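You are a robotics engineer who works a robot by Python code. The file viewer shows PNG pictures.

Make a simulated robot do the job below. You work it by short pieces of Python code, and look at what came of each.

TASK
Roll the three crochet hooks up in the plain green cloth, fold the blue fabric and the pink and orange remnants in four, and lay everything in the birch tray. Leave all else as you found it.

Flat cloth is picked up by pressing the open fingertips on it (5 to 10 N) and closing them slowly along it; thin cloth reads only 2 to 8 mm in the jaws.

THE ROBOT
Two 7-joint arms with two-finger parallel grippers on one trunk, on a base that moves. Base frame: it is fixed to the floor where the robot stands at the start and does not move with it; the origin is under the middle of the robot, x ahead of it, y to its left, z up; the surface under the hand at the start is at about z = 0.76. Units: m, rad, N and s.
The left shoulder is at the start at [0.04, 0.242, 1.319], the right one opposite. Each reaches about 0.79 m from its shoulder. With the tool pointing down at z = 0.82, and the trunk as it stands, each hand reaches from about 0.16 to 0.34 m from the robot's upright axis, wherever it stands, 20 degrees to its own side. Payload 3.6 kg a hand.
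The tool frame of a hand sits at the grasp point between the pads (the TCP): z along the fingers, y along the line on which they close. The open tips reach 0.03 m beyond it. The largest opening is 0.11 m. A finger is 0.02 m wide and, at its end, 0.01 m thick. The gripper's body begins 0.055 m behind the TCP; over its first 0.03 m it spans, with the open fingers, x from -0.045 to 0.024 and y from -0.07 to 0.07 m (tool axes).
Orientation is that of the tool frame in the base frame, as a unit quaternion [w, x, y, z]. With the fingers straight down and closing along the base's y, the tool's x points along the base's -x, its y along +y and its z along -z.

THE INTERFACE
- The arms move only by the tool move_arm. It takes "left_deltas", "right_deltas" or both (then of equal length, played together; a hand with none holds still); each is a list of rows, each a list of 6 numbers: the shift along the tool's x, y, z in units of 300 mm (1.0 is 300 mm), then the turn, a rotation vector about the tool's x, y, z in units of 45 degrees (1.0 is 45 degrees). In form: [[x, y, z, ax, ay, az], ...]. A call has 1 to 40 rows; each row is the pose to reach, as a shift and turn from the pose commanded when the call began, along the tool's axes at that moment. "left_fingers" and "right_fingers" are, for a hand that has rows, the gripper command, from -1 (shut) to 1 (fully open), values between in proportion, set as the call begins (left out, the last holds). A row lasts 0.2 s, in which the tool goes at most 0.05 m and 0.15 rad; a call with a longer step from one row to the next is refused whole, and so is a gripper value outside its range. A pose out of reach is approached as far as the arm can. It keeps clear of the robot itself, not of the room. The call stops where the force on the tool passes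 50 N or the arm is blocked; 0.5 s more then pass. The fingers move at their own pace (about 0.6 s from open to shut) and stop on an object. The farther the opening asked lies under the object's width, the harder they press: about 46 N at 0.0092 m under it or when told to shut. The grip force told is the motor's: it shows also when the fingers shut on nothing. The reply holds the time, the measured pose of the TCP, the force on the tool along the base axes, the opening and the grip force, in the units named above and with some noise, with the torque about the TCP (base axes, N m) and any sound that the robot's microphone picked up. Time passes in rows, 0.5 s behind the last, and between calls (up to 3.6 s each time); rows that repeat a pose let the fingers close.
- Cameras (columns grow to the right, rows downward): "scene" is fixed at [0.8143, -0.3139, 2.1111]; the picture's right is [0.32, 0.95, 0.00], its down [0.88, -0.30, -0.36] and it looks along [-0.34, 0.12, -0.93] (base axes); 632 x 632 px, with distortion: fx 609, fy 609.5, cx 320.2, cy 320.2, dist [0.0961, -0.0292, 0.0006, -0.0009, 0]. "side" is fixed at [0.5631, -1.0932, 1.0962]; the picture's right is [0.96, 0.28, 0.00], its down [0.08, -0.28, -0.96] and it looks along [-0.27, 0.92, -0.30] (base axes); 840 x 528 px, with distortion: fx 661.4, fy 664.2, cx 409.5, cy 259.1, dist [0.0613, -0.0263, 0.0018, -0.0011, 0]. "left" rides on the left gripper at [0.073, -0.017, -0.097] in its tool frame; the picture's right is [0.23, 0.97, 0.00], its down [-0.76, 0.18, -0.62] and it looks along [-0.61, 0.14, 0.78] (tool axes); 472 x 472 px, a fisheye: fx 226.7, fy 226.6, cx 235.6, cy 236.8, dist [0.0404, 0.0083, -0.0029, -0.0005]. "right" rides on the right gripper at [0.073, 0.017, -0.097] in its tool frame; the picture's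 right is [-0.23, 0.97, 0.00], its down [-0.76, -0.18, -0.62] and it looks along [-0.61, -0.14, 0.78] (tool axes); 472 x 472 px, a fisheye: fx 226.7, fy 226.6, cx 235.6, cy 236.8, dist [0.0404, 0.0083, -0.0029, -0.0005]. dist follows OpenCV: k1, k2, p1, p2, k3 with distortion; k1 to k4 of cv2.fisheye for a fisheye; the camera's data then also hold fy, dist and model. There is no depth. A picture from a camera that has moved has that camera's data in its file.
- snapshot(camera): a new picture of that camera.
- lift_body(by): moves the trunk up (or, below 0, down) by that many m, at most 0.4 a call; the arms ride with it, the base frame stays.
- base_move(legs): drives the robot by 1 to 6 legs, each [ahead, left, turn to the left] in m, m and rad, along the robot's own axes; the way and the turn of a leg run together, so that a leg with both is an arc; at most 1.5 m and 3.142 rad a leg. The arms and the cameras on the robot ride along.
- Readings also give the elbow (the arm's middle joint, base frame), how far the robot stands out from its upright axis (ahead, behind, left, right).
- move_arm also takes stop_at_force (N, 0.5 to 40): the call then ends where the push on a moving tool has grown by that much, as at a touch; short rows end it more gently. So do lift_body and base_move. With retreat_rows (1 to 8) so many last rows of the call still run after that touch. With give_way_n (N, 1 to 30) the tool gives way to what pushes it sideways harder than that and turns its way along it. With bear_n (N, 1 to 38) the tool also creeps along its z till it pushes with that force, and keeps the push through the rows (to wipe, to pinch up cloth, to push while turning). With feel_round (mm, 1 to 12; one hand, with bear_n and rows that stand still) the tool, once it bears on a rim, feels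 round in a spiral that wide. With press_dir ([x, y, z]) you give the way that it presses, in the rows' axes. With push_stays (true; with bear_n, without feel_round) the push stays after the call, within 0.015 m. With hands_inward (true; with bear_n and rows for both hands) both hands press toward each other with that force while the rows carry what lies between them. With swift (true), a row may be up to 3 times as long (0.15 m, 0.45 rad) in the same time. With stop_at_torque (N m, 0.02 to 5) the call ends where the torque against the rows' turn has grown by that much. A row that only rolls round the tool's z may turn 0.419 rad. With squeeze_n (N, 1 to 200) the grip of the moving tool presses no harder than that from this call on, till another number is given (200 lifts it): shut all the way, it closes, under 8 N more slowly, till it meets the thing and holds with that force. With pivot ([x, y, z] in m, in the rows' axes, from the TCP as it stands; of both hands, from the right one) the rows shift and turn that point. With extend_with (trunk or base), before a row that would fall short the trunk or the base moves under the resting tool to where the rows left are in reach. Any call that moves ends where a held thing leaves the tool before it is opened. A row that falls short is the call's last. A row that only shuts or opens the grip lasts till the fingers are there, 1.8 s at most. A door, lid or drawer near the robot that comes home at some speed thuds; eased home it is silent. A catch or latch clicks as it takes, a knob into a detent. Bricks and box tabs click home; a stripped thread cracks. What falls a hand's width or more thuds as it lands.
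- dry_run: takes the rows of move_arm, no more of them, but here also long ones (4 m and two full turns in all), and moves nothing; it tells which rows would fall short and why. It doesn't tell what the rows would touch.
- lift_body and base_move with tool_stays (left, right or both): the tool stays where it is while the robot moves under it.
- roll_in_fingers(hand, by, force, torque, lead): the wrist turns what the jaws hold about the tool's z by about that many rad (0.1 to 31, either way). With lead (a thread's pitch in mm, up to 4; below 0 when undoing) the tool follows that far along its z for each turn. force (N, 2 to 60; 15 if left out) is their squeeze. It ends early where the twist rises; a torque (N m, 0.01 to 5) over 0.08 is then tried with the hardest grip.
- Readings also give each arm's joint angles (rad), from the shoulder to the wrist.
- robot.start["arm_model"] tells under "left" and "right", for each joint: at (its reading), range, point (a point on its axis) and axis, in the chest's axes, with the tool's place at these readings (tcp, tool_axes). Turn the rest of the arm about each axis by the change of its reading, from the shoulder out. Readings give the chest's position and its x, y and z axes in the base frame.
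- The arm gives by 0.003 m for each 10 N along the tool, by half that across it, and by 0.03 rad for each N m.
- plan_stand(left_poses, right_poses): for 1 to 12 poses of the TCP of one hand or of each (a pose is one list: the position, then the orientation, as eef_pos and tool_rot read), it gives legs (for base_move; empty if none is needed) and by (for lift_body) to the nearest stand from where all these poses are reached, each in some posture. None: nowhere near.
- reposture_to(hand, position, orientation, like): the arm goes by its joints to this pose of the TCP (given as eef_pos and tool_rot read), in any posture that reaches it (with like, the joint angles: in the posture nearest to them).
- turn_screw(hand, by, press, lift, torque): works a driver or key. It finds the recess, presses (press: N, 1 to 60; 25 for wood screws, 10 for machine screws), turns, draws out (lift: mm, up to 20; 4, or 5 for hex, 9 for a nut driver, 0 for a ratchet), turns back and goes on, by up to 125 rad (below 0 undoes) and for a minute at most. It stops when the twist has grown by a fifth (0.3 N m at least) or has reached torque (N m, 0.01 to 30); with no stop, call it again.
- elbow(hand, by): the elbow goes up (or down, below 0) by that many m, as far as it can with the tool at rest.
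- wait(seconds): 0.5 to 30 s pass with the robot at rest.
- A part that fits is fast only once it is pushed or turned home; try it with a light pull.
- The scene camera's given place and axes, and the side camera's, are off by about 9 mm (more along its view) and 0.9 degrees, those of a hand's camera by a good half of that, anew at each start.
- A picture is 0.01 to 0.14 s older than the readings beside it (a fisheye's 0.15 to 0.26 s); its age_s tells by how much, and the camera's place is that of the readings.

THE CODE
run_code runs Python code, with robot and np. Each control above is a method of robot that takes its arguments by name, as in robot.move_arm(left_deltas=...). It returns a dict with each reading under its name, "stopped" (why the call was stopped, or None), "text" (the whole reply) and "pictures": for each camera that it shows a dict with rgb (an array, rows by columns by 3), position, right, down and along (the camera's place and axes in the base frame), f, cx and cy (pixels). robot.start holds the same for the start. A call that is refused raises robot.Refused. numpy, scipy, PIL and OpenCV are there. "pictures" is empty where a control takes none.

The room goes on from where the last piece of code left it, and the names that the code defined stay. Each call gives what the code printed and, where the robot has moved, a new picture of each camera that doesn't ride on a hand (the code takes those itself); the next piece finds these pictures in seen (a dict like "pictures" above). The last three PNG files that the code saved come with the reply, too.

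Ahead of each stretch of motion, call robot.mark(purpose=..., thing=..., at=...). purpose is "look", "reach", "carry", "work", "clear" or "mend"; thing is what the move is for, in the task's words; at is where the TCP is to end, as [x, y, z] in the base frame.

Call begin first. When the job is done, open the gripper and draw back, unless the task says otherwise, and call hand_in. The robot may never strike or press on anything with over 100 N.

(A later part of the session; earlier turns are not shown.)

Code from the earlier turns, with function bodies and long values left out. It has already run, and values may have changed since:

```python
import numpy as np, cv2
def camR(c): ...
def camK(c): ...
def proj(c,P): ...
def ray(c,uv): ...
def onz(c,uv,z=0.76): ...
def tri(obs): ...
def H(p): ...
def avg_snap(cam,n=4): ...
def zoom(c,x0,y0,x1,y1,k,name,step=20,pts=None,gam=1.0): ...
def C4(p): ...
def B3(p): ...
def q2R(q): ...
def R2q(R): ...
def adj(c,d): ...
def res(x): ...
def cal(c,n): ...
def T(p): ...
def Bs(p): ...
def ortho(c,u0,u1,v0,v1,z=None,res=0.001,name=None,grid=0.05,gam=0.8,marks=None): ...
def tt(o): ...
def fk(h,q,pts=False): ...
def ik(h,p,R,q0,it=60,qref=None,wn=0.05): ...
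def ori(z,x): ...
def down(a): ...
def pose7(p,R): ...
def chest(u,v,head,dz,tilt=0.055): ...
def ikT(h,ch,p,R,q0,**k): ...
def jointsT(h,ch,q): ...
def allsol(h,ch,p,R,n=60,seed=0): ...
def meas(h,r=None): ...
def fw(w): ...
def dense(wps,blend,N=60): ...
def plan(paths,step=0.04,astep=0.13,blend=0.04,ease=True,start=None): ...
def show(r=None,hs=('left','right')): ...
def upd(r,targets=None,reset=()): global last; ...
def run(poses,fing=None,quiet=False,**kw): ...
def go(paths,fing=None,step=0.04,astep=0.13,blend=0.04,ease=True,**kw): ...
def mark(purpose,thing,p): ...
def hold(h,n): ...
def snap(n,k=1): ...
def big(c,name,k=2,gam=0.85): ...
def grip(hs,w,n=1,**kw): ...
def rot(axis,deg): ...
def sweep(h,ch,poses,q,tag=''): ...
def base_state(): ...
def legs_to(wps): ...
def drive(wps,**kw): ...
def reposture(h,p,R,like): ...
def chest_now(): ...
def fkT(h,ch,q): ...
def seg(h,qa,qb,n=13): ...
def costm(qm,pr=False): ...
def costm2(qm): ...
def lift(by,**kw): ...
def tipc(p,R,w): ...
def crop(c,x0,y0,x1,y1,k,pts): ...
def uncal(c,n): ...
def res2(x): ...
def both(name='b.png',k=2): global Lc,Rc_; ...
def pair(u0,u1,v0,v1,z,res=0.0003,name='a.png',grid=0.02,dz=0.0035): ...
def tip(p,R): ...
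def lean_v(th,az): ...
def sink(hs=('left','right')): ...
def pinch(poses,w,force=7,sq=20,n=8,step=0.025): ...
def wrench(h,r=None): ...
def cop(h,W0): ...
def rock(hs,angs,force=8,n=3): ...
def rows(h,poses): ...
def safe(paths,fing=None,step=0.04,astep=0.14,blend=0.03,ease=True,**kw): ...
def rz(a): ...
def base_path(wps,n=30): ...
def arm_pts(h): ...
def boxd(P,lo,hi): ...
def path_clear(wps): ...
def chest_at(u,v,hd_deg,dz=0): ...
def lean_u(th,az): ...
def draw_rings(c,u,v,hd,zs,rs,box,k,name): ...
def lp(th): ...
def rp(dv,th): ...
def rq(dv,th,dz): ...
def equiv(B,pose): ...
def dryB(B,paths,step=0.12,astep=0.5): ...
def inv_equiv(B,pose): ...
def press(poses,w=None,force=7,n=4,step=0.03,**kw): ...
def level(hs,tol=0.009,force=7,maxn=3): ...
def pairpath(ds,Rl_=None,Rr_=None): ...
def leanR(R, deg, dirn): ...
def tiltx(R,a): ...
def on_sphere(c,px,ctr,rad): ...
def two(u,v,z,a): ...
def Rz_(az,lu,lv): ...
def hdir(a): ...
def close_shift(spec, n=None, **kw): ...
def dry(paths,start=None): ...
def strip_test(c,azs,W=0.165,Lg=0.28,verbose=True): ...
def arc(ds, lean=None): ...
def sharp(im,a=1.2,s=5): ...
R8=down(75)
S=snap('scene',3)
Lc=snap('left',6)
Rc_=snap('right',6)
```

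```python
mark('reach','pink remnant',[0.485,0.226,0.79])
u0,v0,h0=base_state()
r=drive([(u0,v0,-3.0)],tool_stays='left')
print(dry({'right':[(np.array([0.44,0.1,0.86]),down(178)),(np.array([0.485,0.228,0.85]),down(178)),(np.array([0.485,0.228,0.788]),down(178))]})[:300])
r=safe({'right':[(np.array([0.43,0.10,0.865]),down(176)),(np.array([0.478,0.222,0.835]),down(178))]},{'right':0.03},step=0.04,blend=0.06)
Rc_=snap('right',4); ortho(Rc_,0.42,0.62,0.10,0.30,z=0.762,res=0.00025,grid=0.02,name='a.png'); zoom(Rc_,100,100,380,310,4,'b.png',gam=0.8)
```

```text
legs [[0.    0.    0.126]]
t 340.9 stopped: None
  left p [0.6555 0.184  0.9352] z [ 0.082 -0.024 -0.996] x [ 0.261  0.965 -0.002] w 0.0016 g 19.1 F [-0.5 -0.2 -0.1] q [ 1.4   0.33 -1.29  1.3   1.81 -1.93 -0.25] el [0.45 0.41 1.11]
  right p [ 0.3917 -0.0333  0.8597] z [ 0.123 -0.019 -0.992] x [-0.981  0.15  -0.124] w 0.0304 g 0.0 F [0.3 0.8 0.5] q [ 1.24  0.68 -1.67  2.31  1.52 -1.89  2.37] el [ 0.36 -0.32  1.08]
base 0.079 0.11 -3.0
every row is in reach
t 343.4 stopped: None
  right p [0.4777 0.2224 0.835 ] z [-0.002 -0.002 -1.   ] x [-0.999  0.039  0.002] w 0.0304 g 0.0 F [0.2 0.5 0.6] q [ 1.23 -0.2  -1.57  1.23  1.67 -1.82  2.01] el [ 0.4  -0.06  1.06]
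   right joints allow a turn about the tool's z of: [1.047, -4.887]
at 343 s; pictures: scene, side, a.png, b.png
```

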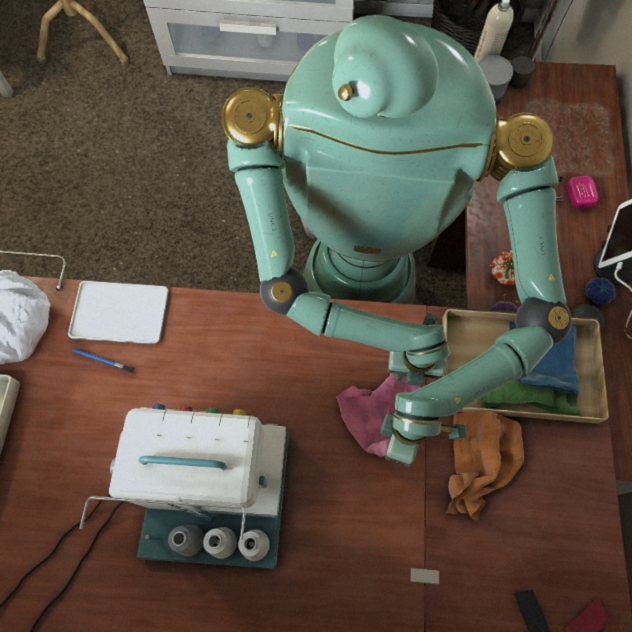

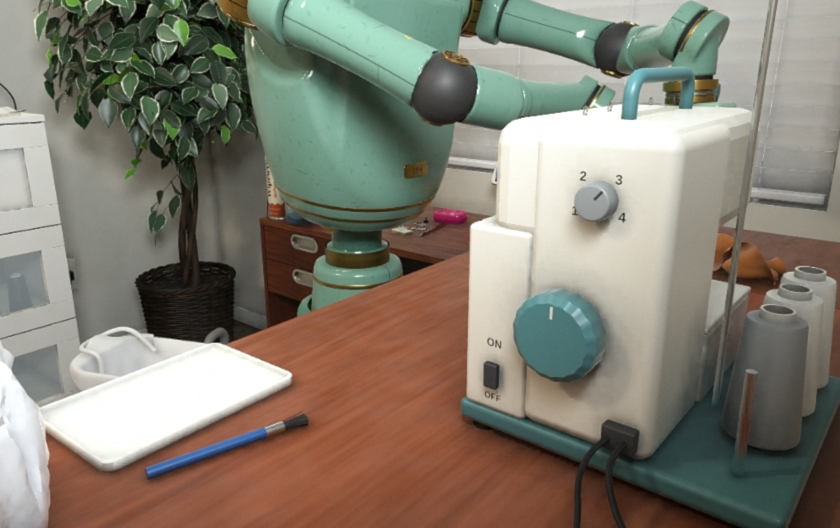

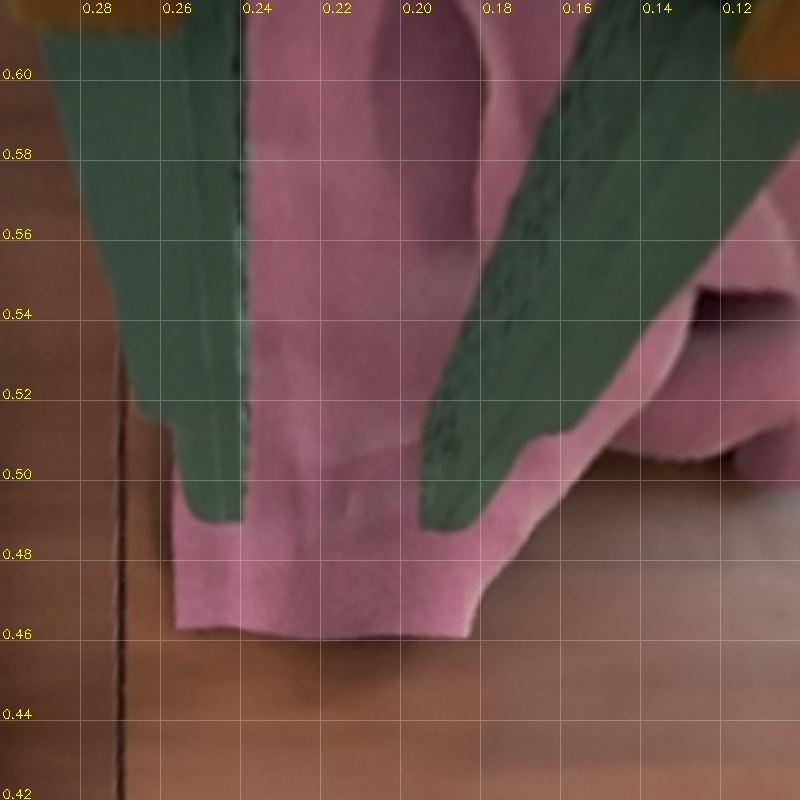

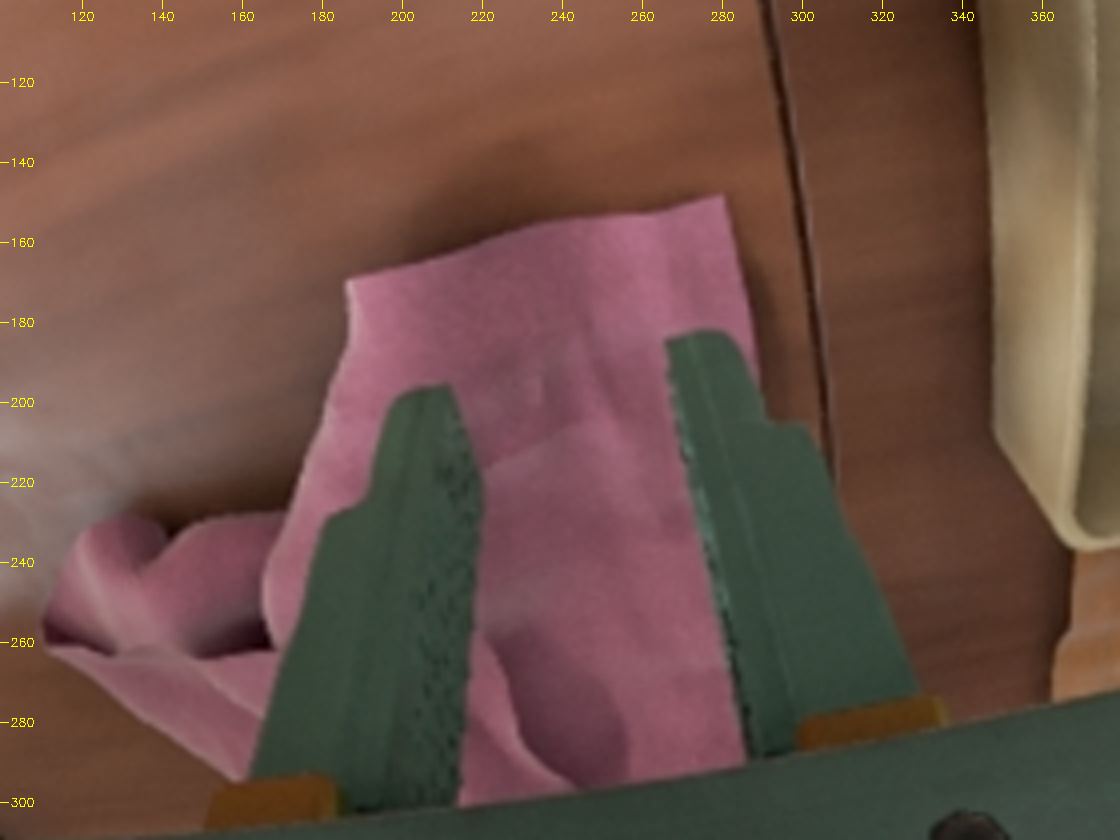

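```python
Rr=tiltx(down(180),-0.008)
mark('reach','pink remnant',[0.479,0.233,0.79])
r=press({'right':[(np.array([0.479,0.233,0.815]),Rr),(np.array([0.479,0.233,0.796]),Rr)]},w=0.03,force=7,n=5,step=0.015)
```

```text
t 345.8 stopped: None
  right p [0.4782 0.2335 0.7908] z [-0.004  0.007 -1.   ] x [-1.    -0.002  0.004] w 0.0301 g 0.0 F [-1.  -0.5  7.5] q [ 1.14 -0.26 -1.59  1.06  1.55 -1.7   1.84] el [ 0.39 -0.04  1.04]
   right joints allow a turn about the tool's z of: [1.047, -4.712]
right W0 [0.3004 1.0999 0.6   ] cop [-0.0025  0.018 ] [ 1.305  -1.5609 -6.9073]
at 346 s; pictures: scene, side
```

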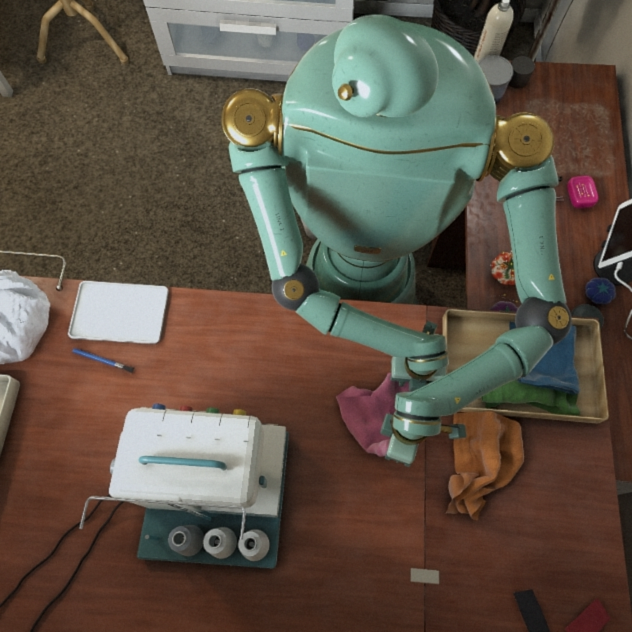

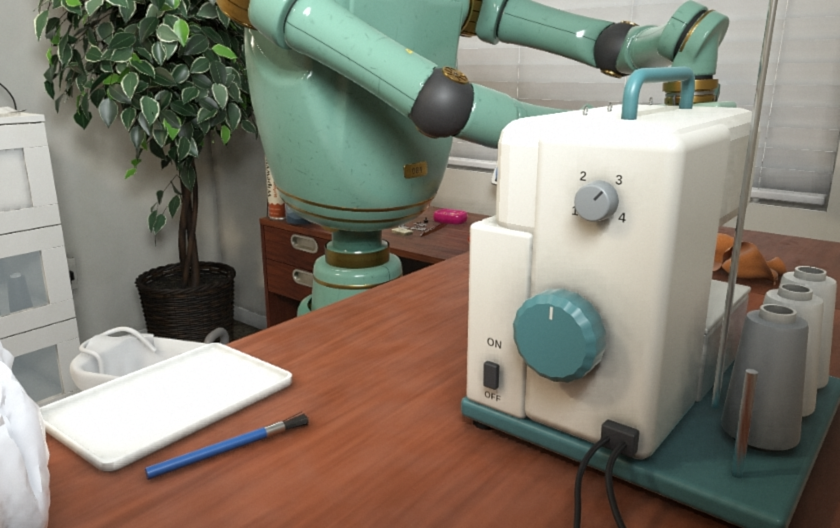

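```python
ok=level(('right',))
print(ok)
if ok:
    grip('right',0,n=9,bear_n=7,squeeze_n=20); sink(('right',))
Rc_=snap('right',2); zoom(Rc_,100,100,380,310,4,'b.png',gam=0.8)
```

```text
{'right': 0.018}
{'right': -0.0099}
{'right': -0.0093}
{'right': np.float64(0.0001877486917276641)}
True
t 351.1 stopped: None
  right p [0.4783 0.2334 0.7908] z [-0.002  0.008 -1.   ] x [-1.    -0.004  0.002] w 0.0018 g 18.6 F [-0.9 -0.7  7.1] q [ 1.14 -0.26 -1.59  1.07  1.55 -1.7   1.84] el [ 0.39 -0.04  1.04]
   right joints allow a turn about the tool's z of: [1.047, -4.712]
at 351 s; pictures: scene, side, b.png
```

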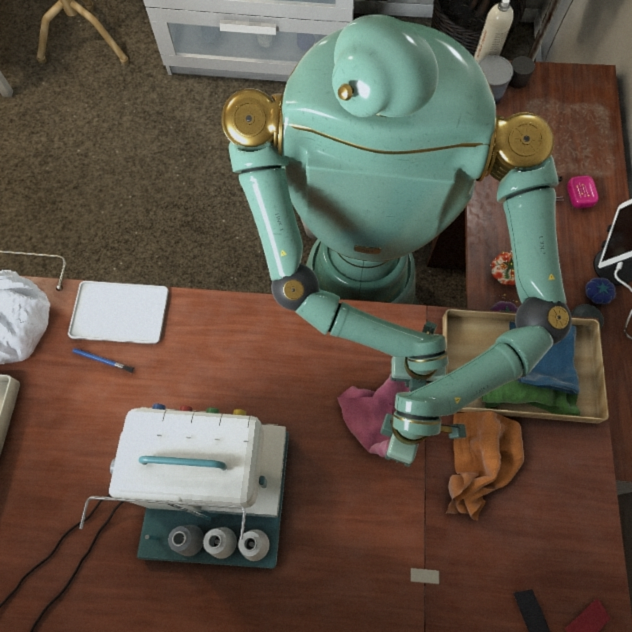

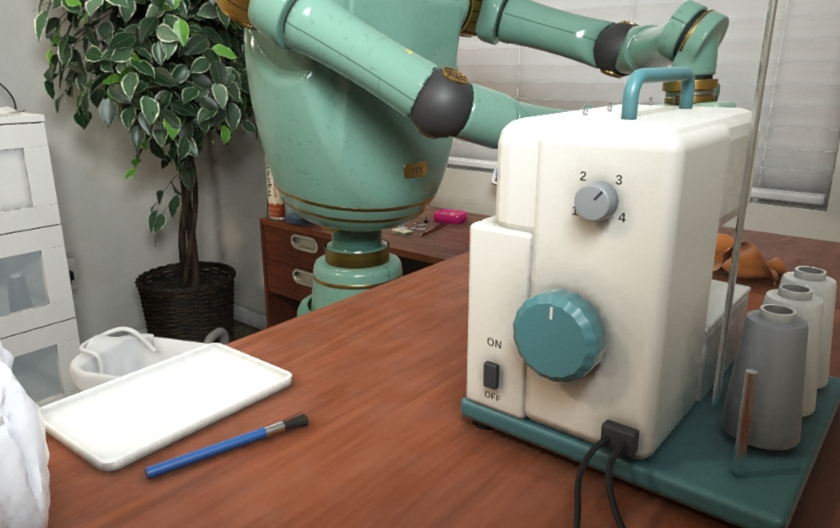

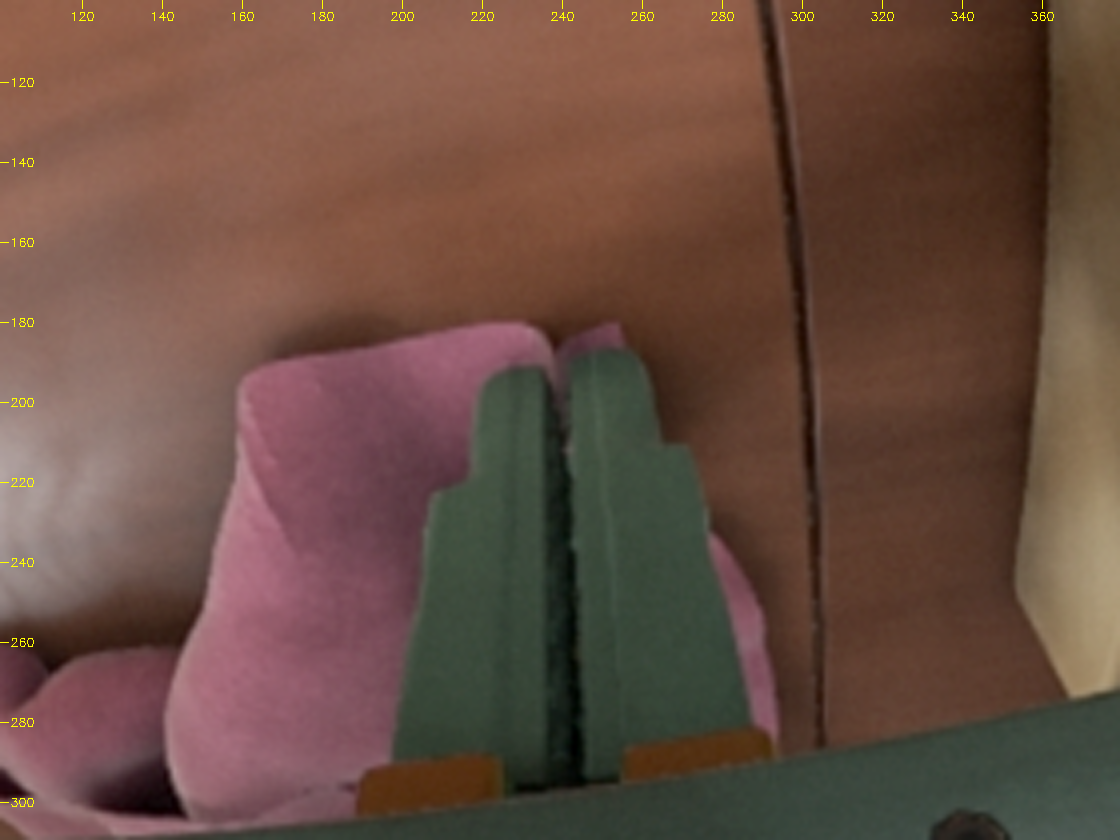

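```python
azs=78; d=np.array([np.cos(np.radians(azs)),np.sin(np.radians(azs)),0]); nn=np.array([d[1],-d[0],0])
pr=np.array([0.385,-0.008,0.0]); pl=pr+0.228*d+[0.009,0,0.003]
Rr=down(258); Rl=down(208)
mark('work','pink remnant',pl+[0,0,1.11])
pth={'left':[(np.array([0.645,0.20,0.97]),down(105)),(np.array([0.62,0.225,1.02]),down(140)),(np.array([0.53,0.235,1.085]),down(185)),(pl+[0,0,1.11],Rl)],
     'right':[(np.array([0.475,0.21,0.87]),down(185)),(np.array([0.45,0.13,0.98]),down(205)),(np.array([0.405,0.05,1.07]),down(235)),(pr+[0,0,1.11],Rr)]}
r=safe(pth,step=0.03,blend=0.04)
both('b.png'); S=snap('scene',3); zoom(S,290,240,470,420,5,'a.png',gam=0.9)
```

```text
t 355.4 stopped: None
  left p [0.4417 0.2146 1.1126] z [ 0.003  0.004 -1.   ] x [-0.884 -0.468 -0.004] w 0.0016 g 19.1 F [-0.3 -0.1  0.4] q [ 2.23  0.64 -1.75  2.17  2.53 -1.76  2.56] el [0.4  0.5  1.32]
  right p [ 0.3839 -0.0091  1.1103] z [ 0.003  0.003 -1.   ] x [-0.214 -0.977 -0.004] w 0.0018 g 18.9 F [0.3 0.9 0.2] q [ 1.77  0.55 -1.22  2.31  2.7  -2.28  1.22] el [ 0.4  -0.29  1.22]
   left joints allow a turn about the tool's z of: [6.283, -1.222] | right joints allow a turn about the tool's z of: [3.142, -4.363]
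at 357 s; pictures: scene, side, b.png, a.png
```

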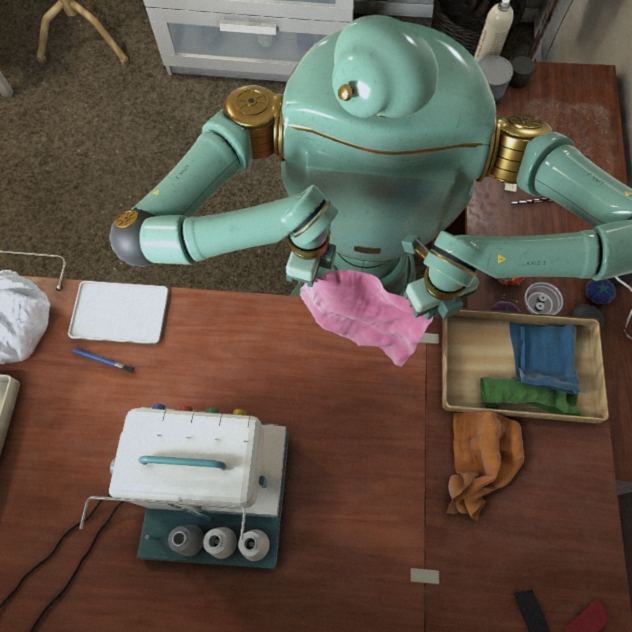

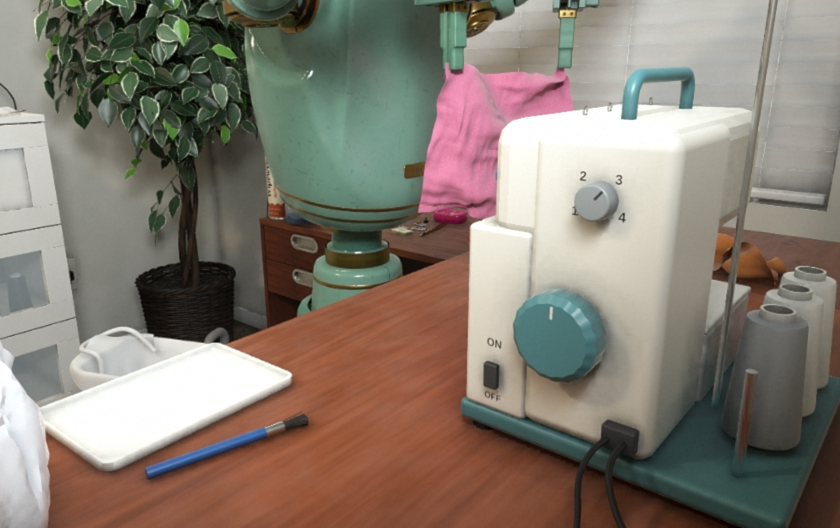

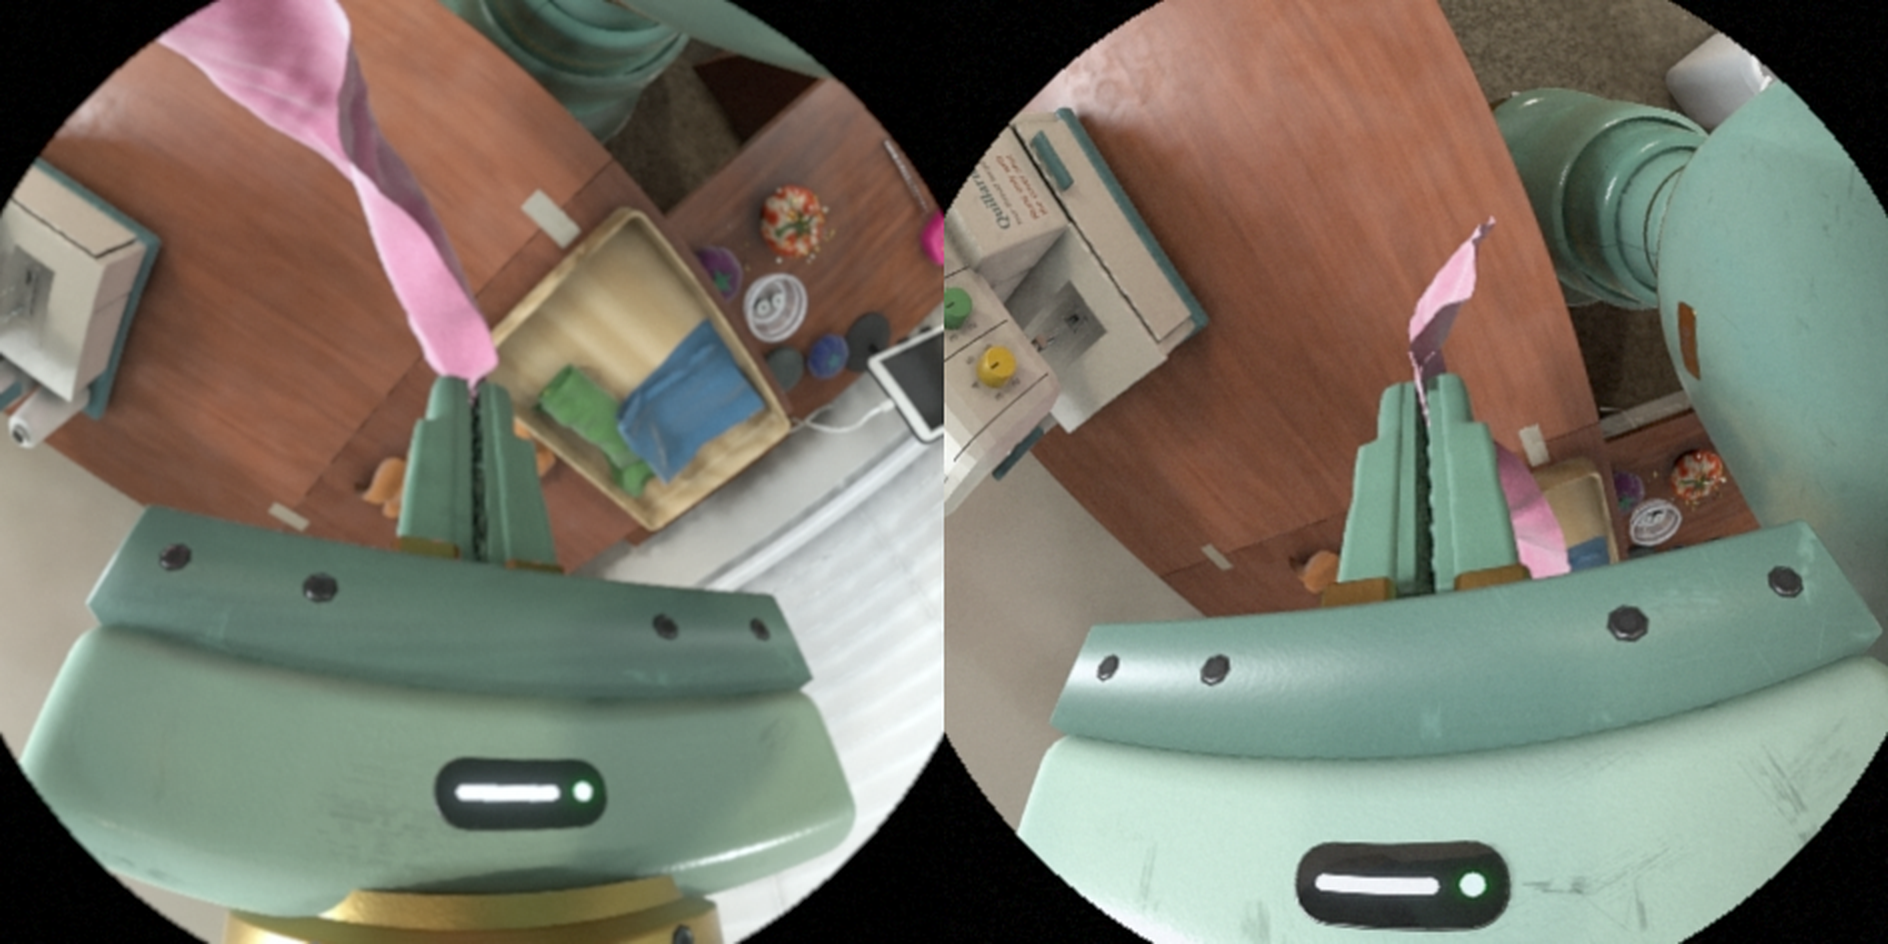

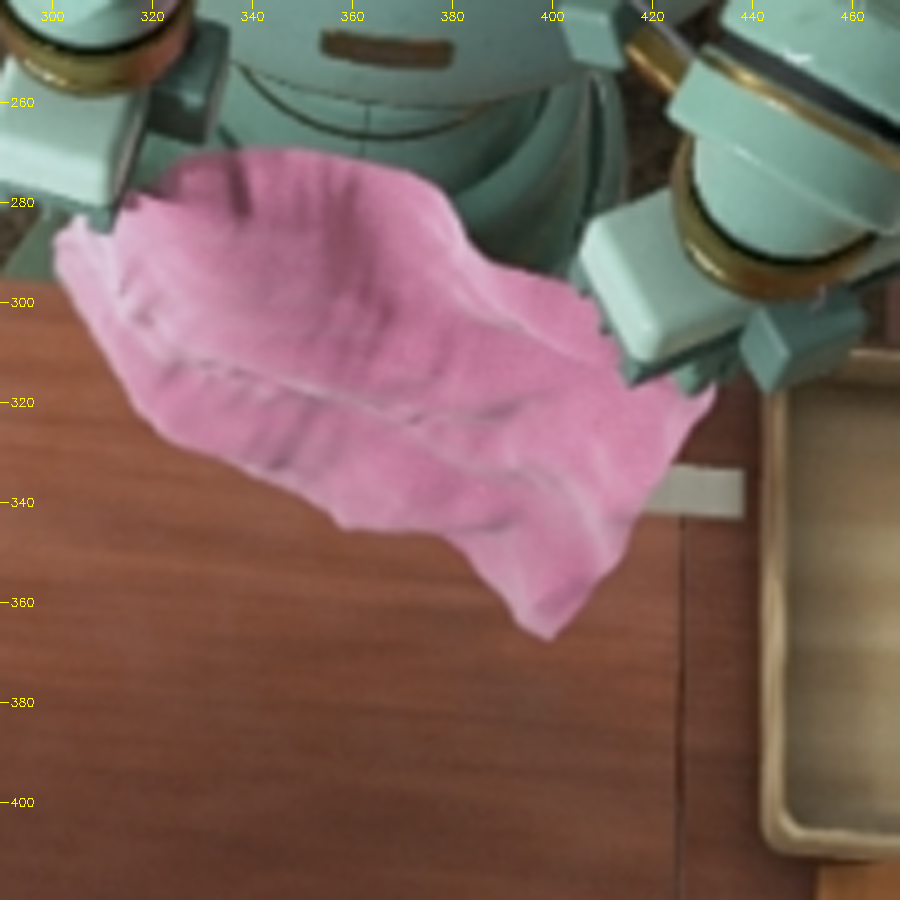

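```python
Sd=snap('side',2)
o=tri([(Sd,(419,212)),(Rc_,(274,109))]); print('B',T(o[0]),o[1:])
pr=pr-0.010*d; pl=pl+0.010*d
r=safe(pairpath([[0,0,1.075]]),step=0.02)
both('b.png'); S=snap('scene',3); zoom(S,290,240,470,420,5,'a.png',gam=0.9)
```

```text
B [ 0.3296 -0.0162  0.872 ] ([array([-1. ,  0.1]), array([-0.5,  1. ])],)
t 358.3 stopped: None
  left p [0.4429 0.2242 1.0785] z [ 0.003  0.004 -1.   ] x [-0.88  -0.475 -0.004] w 0.0016 g 19.7 F [-0.4 -0.3  0.2] q [ 2.15  0.67 -1.78  2.22  2.41 -1.71  2.55] el [0.4  0.51 1.3 ]
  right p [ 0.3823 -0.0175  1.0753] z [ 0.002 -0.004 -1.   ] x [-0.206 -0.979  0.004] w 0.0018 g 18.6 F [0.3 0.9 0.7] q [ 1.67  0.59 -1.25  2.36  2.58 -2.27  1.2 ] el [ 0.4  -0.3   1.19]
   left joints allow a turn about the tool's z of: [6.283, -1.222] | right joints allow a turn about the tool's z of: [3.142, -4.538]
at 358 s; pictures: scene, side, b.png, a.png
```

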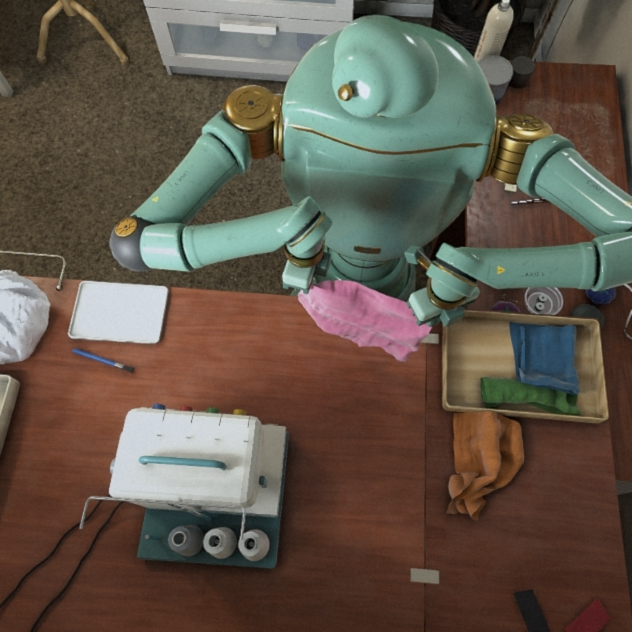

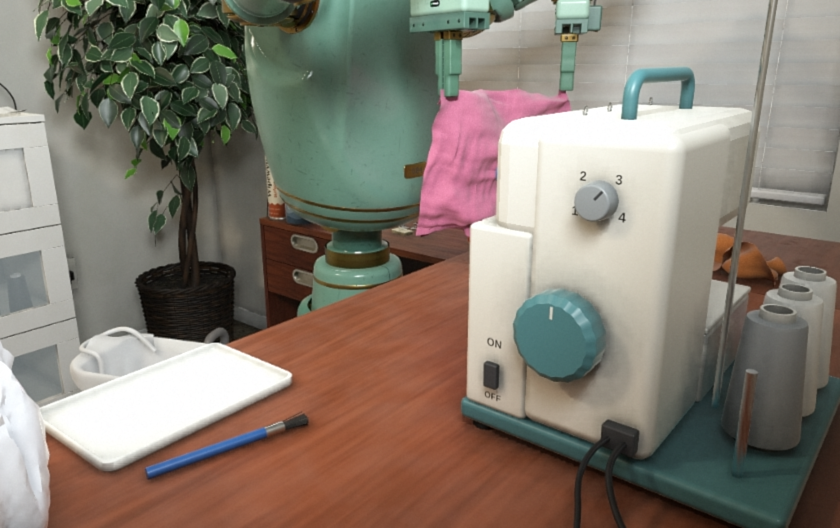

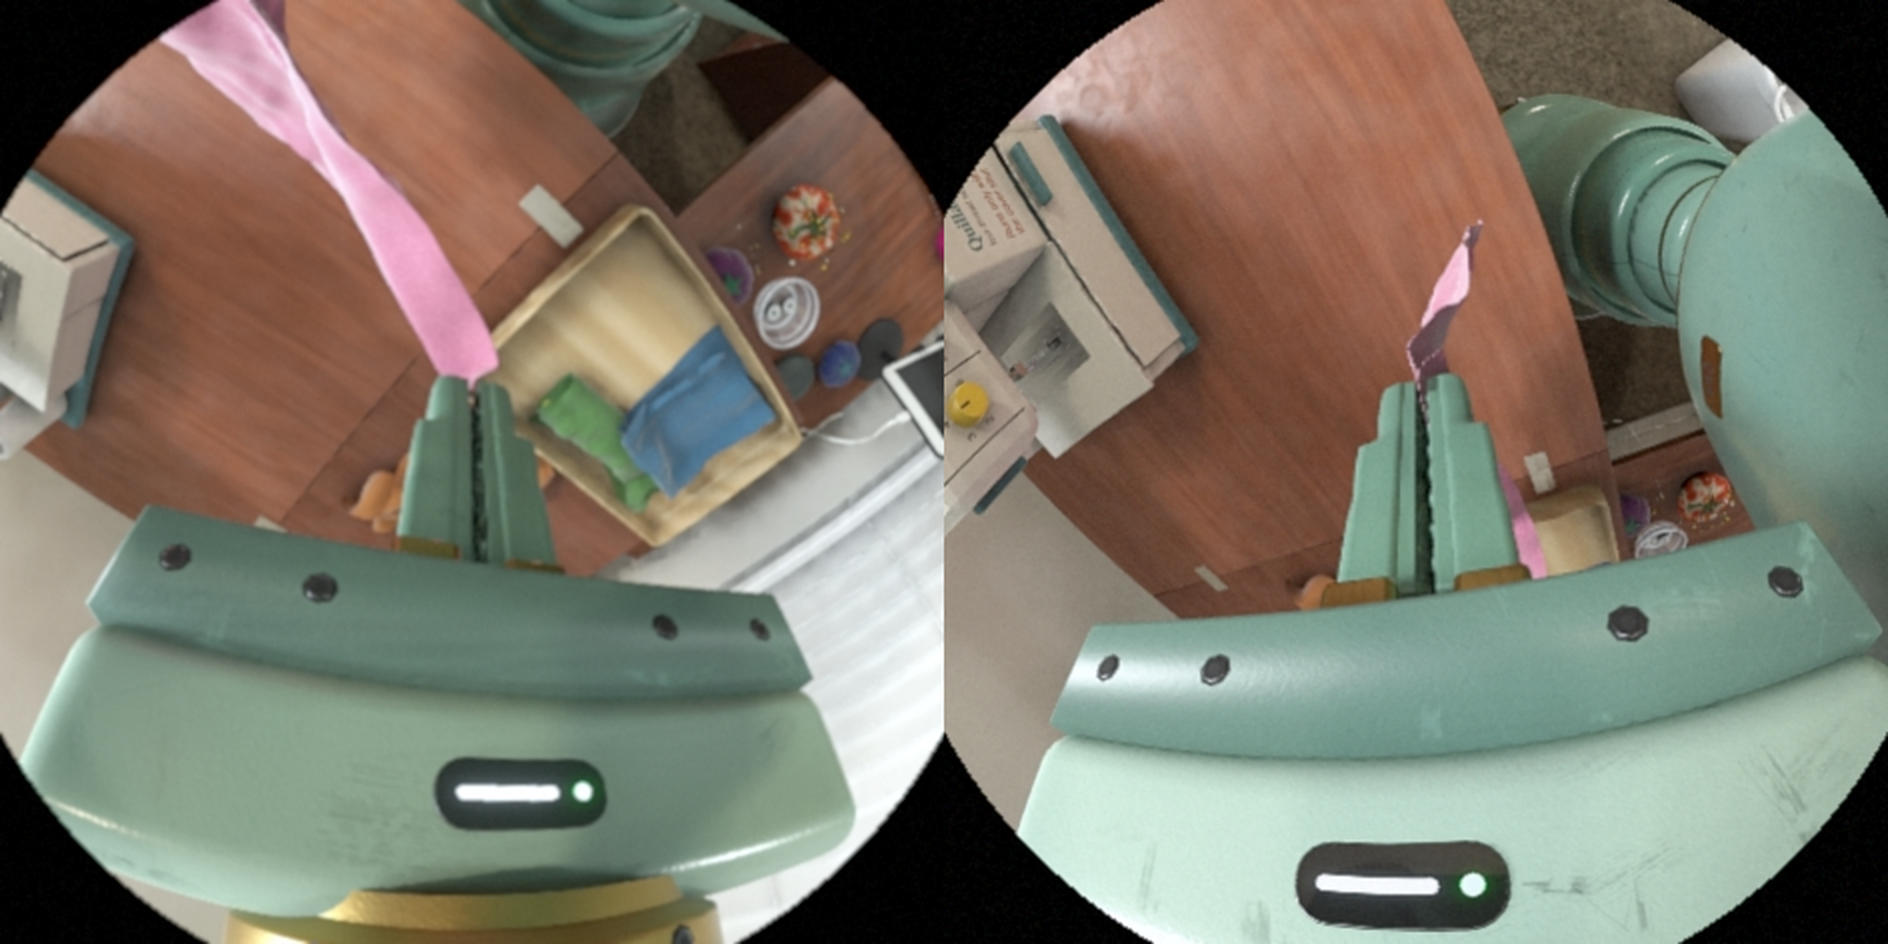

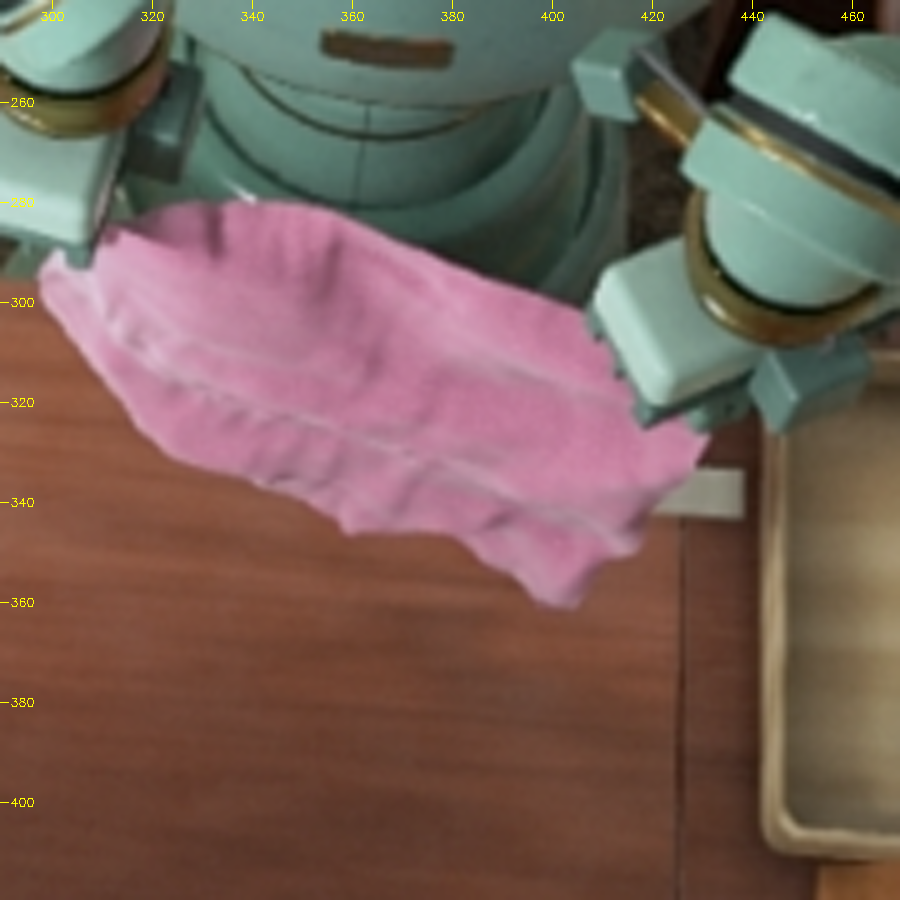

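```python
for z in (0.80,0.82,0.84): print(z,[T(onz(S,px,z))[0].round(3) for px in [(405,361),(397,360),(416,350),(380,346),(360,346),(322,330)]])
Sd=snap('side',3); zoom(Sd,400,70,600,260,5,'a.png',gam=1.0)
```

```text
0.8 [array([0.445, 0.207, 0.8  ]), array([0.444, 0.189, 0.8  ]), array([0.417, 0.232, 0.8  ]), array([0.414, 0.15 , 0.8  ]), array([0.417, 0.104, 0.8  ]), array([0.385, 0.015, 0.8  ])]
0.82 [array([0.451, 0.204, 0.82 ]), array([0.45 , 0.187, 0.82 ]), array([0.424, 0.228, 0.82 ]), array([0.42 , 0.148, 0.82 ]), array([0.424, 0.103, 0.82 ]), array([0.392, 0.015, 0.82 ])]
0.84 [array([0.458, 0.202, 0.84 ]), array([0.457, 0.184, 0.84 ]), array([0.431, 0.225, 0.84 ]), array([0.427, 0.146, 0.84 ]), array([0.431, 0.102, 0.84 ]), array([0.399, 0.015, 0.84 ])]
at 358 s; pictures: a.png
```

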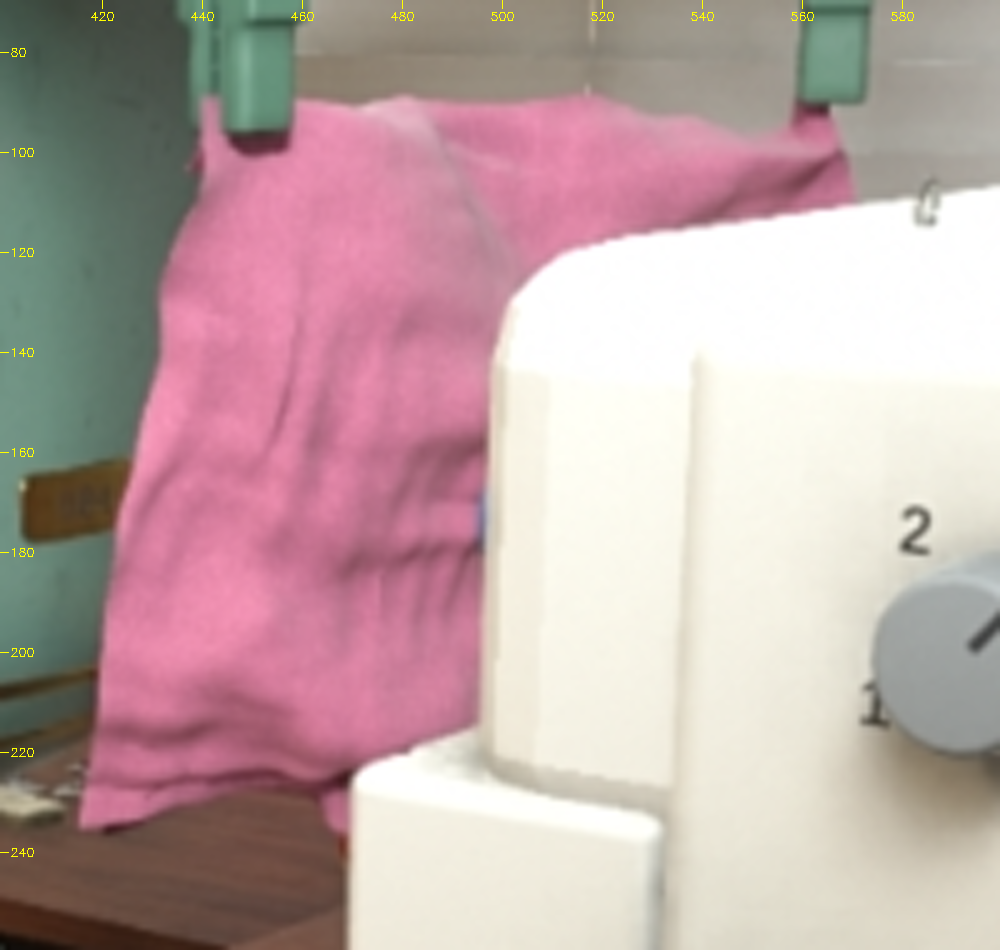

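```python
pr=np.array([0.380,-0.028,0.0]); pl=pr+0.254*d+[0.009,0,0.003]
def lay(ds,dl):
    return {'left':[(pl+x*nn+[0,0,0.79+h+e],Rl) for (x,h),e in zip(ds,dl)],'right':[(pr+x*nn+[0,0,0.79+h],Rr) for x,h in ds]}
pth=lay([(-0.03,0.245),(0.01,0.213),(0.06,0.178),(0.11,0.135),(0.15,0.09)],[0.016]*5)
mark('work','pink remnant',pth['left'][-1][0])
r=safe(pth,step=0.022,blend=0.025)
both('b.png'); S=snap('scene',3); ortho(S,0.28,0.68,-0.15,0.35,z=0.765,res=0.0005,name='a.png')
```

```text
t 361.6 stopped: None
  left p [0.5888 0.1887 0.8986] z [-0.002 -0.005 -1.   ] x [-0.881 -0.473  0.004] w 0.0016 g 19.0 F [-0.4  0.1  0.4] q [ 1.64  0.42 -1.82  1.53  1.97 -1.54  2.13] el [0.46 0.43 1.17]
  right p [ 0.5265 -0.0597  0.8804] z [-0.002  0.001 -1.   ] x [-0.212 -0.977 -0.001] w 0.0018 g 18.3 F [0.  0.8 0.7] q [ 0.95  0.52 -0.98  1.8   1.81 -2.31  0.44] el [ 0.34 -0.28  1.01]
   left joints allow a turn about the tool's z of: [5.236, -1.222] | right joints allow a turn about the tool's z of: [2.618, -3.665]
at 362 s; pictures: scene, side, b.png, a.png
```

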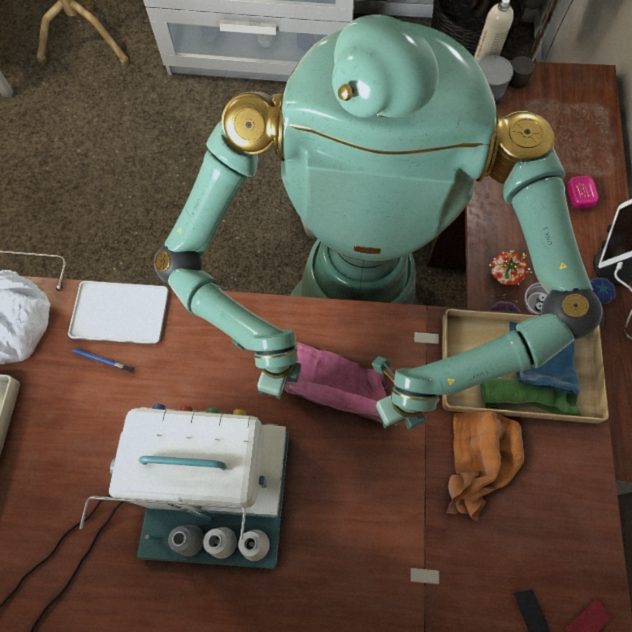

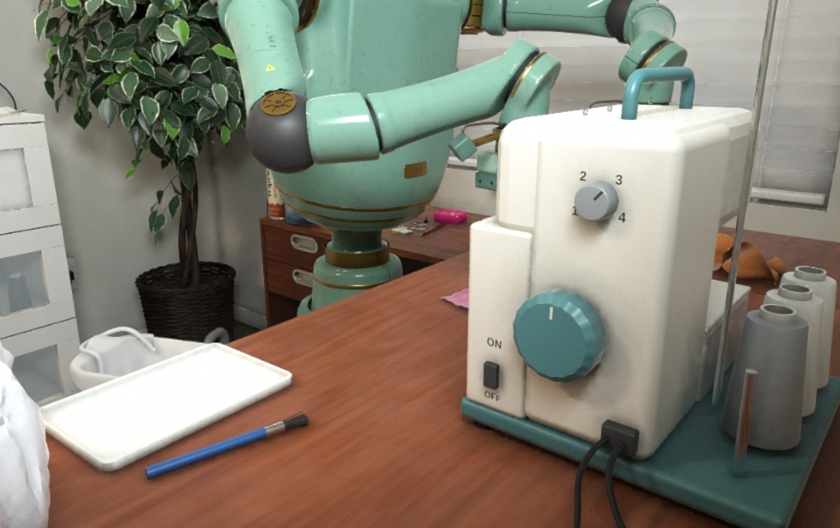

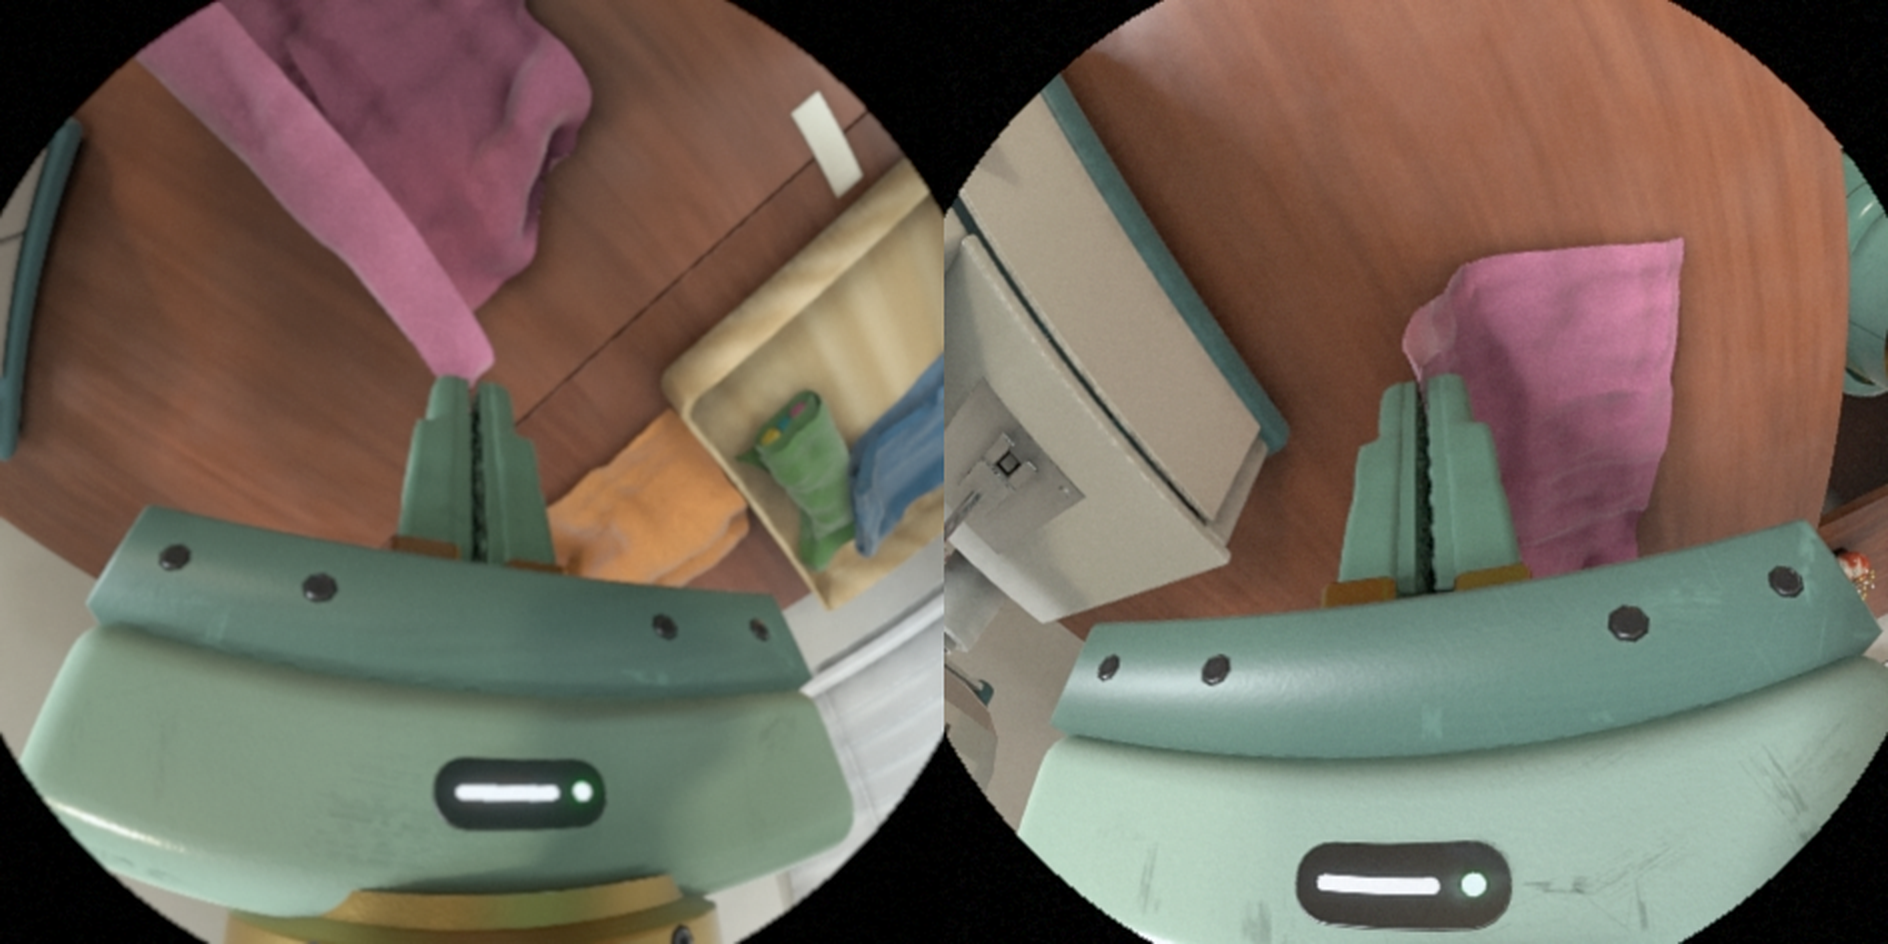

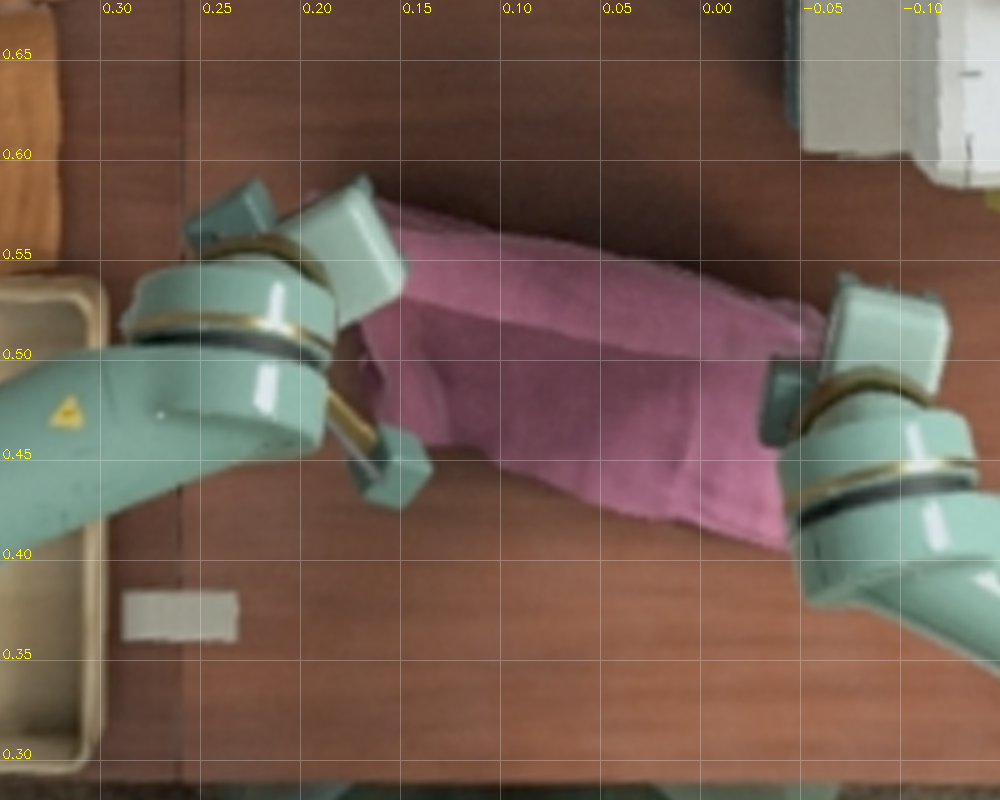

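```python
Lc=snap('left',6); zoom(Lc,160,0,330,200,6,'a.png',gam=0.7); pair(0.38,0.62,-0.10,0.26,0.765,res=0.0005,name='b.png')
```

```text
at 362 s; pictures: a.png, b.png
```

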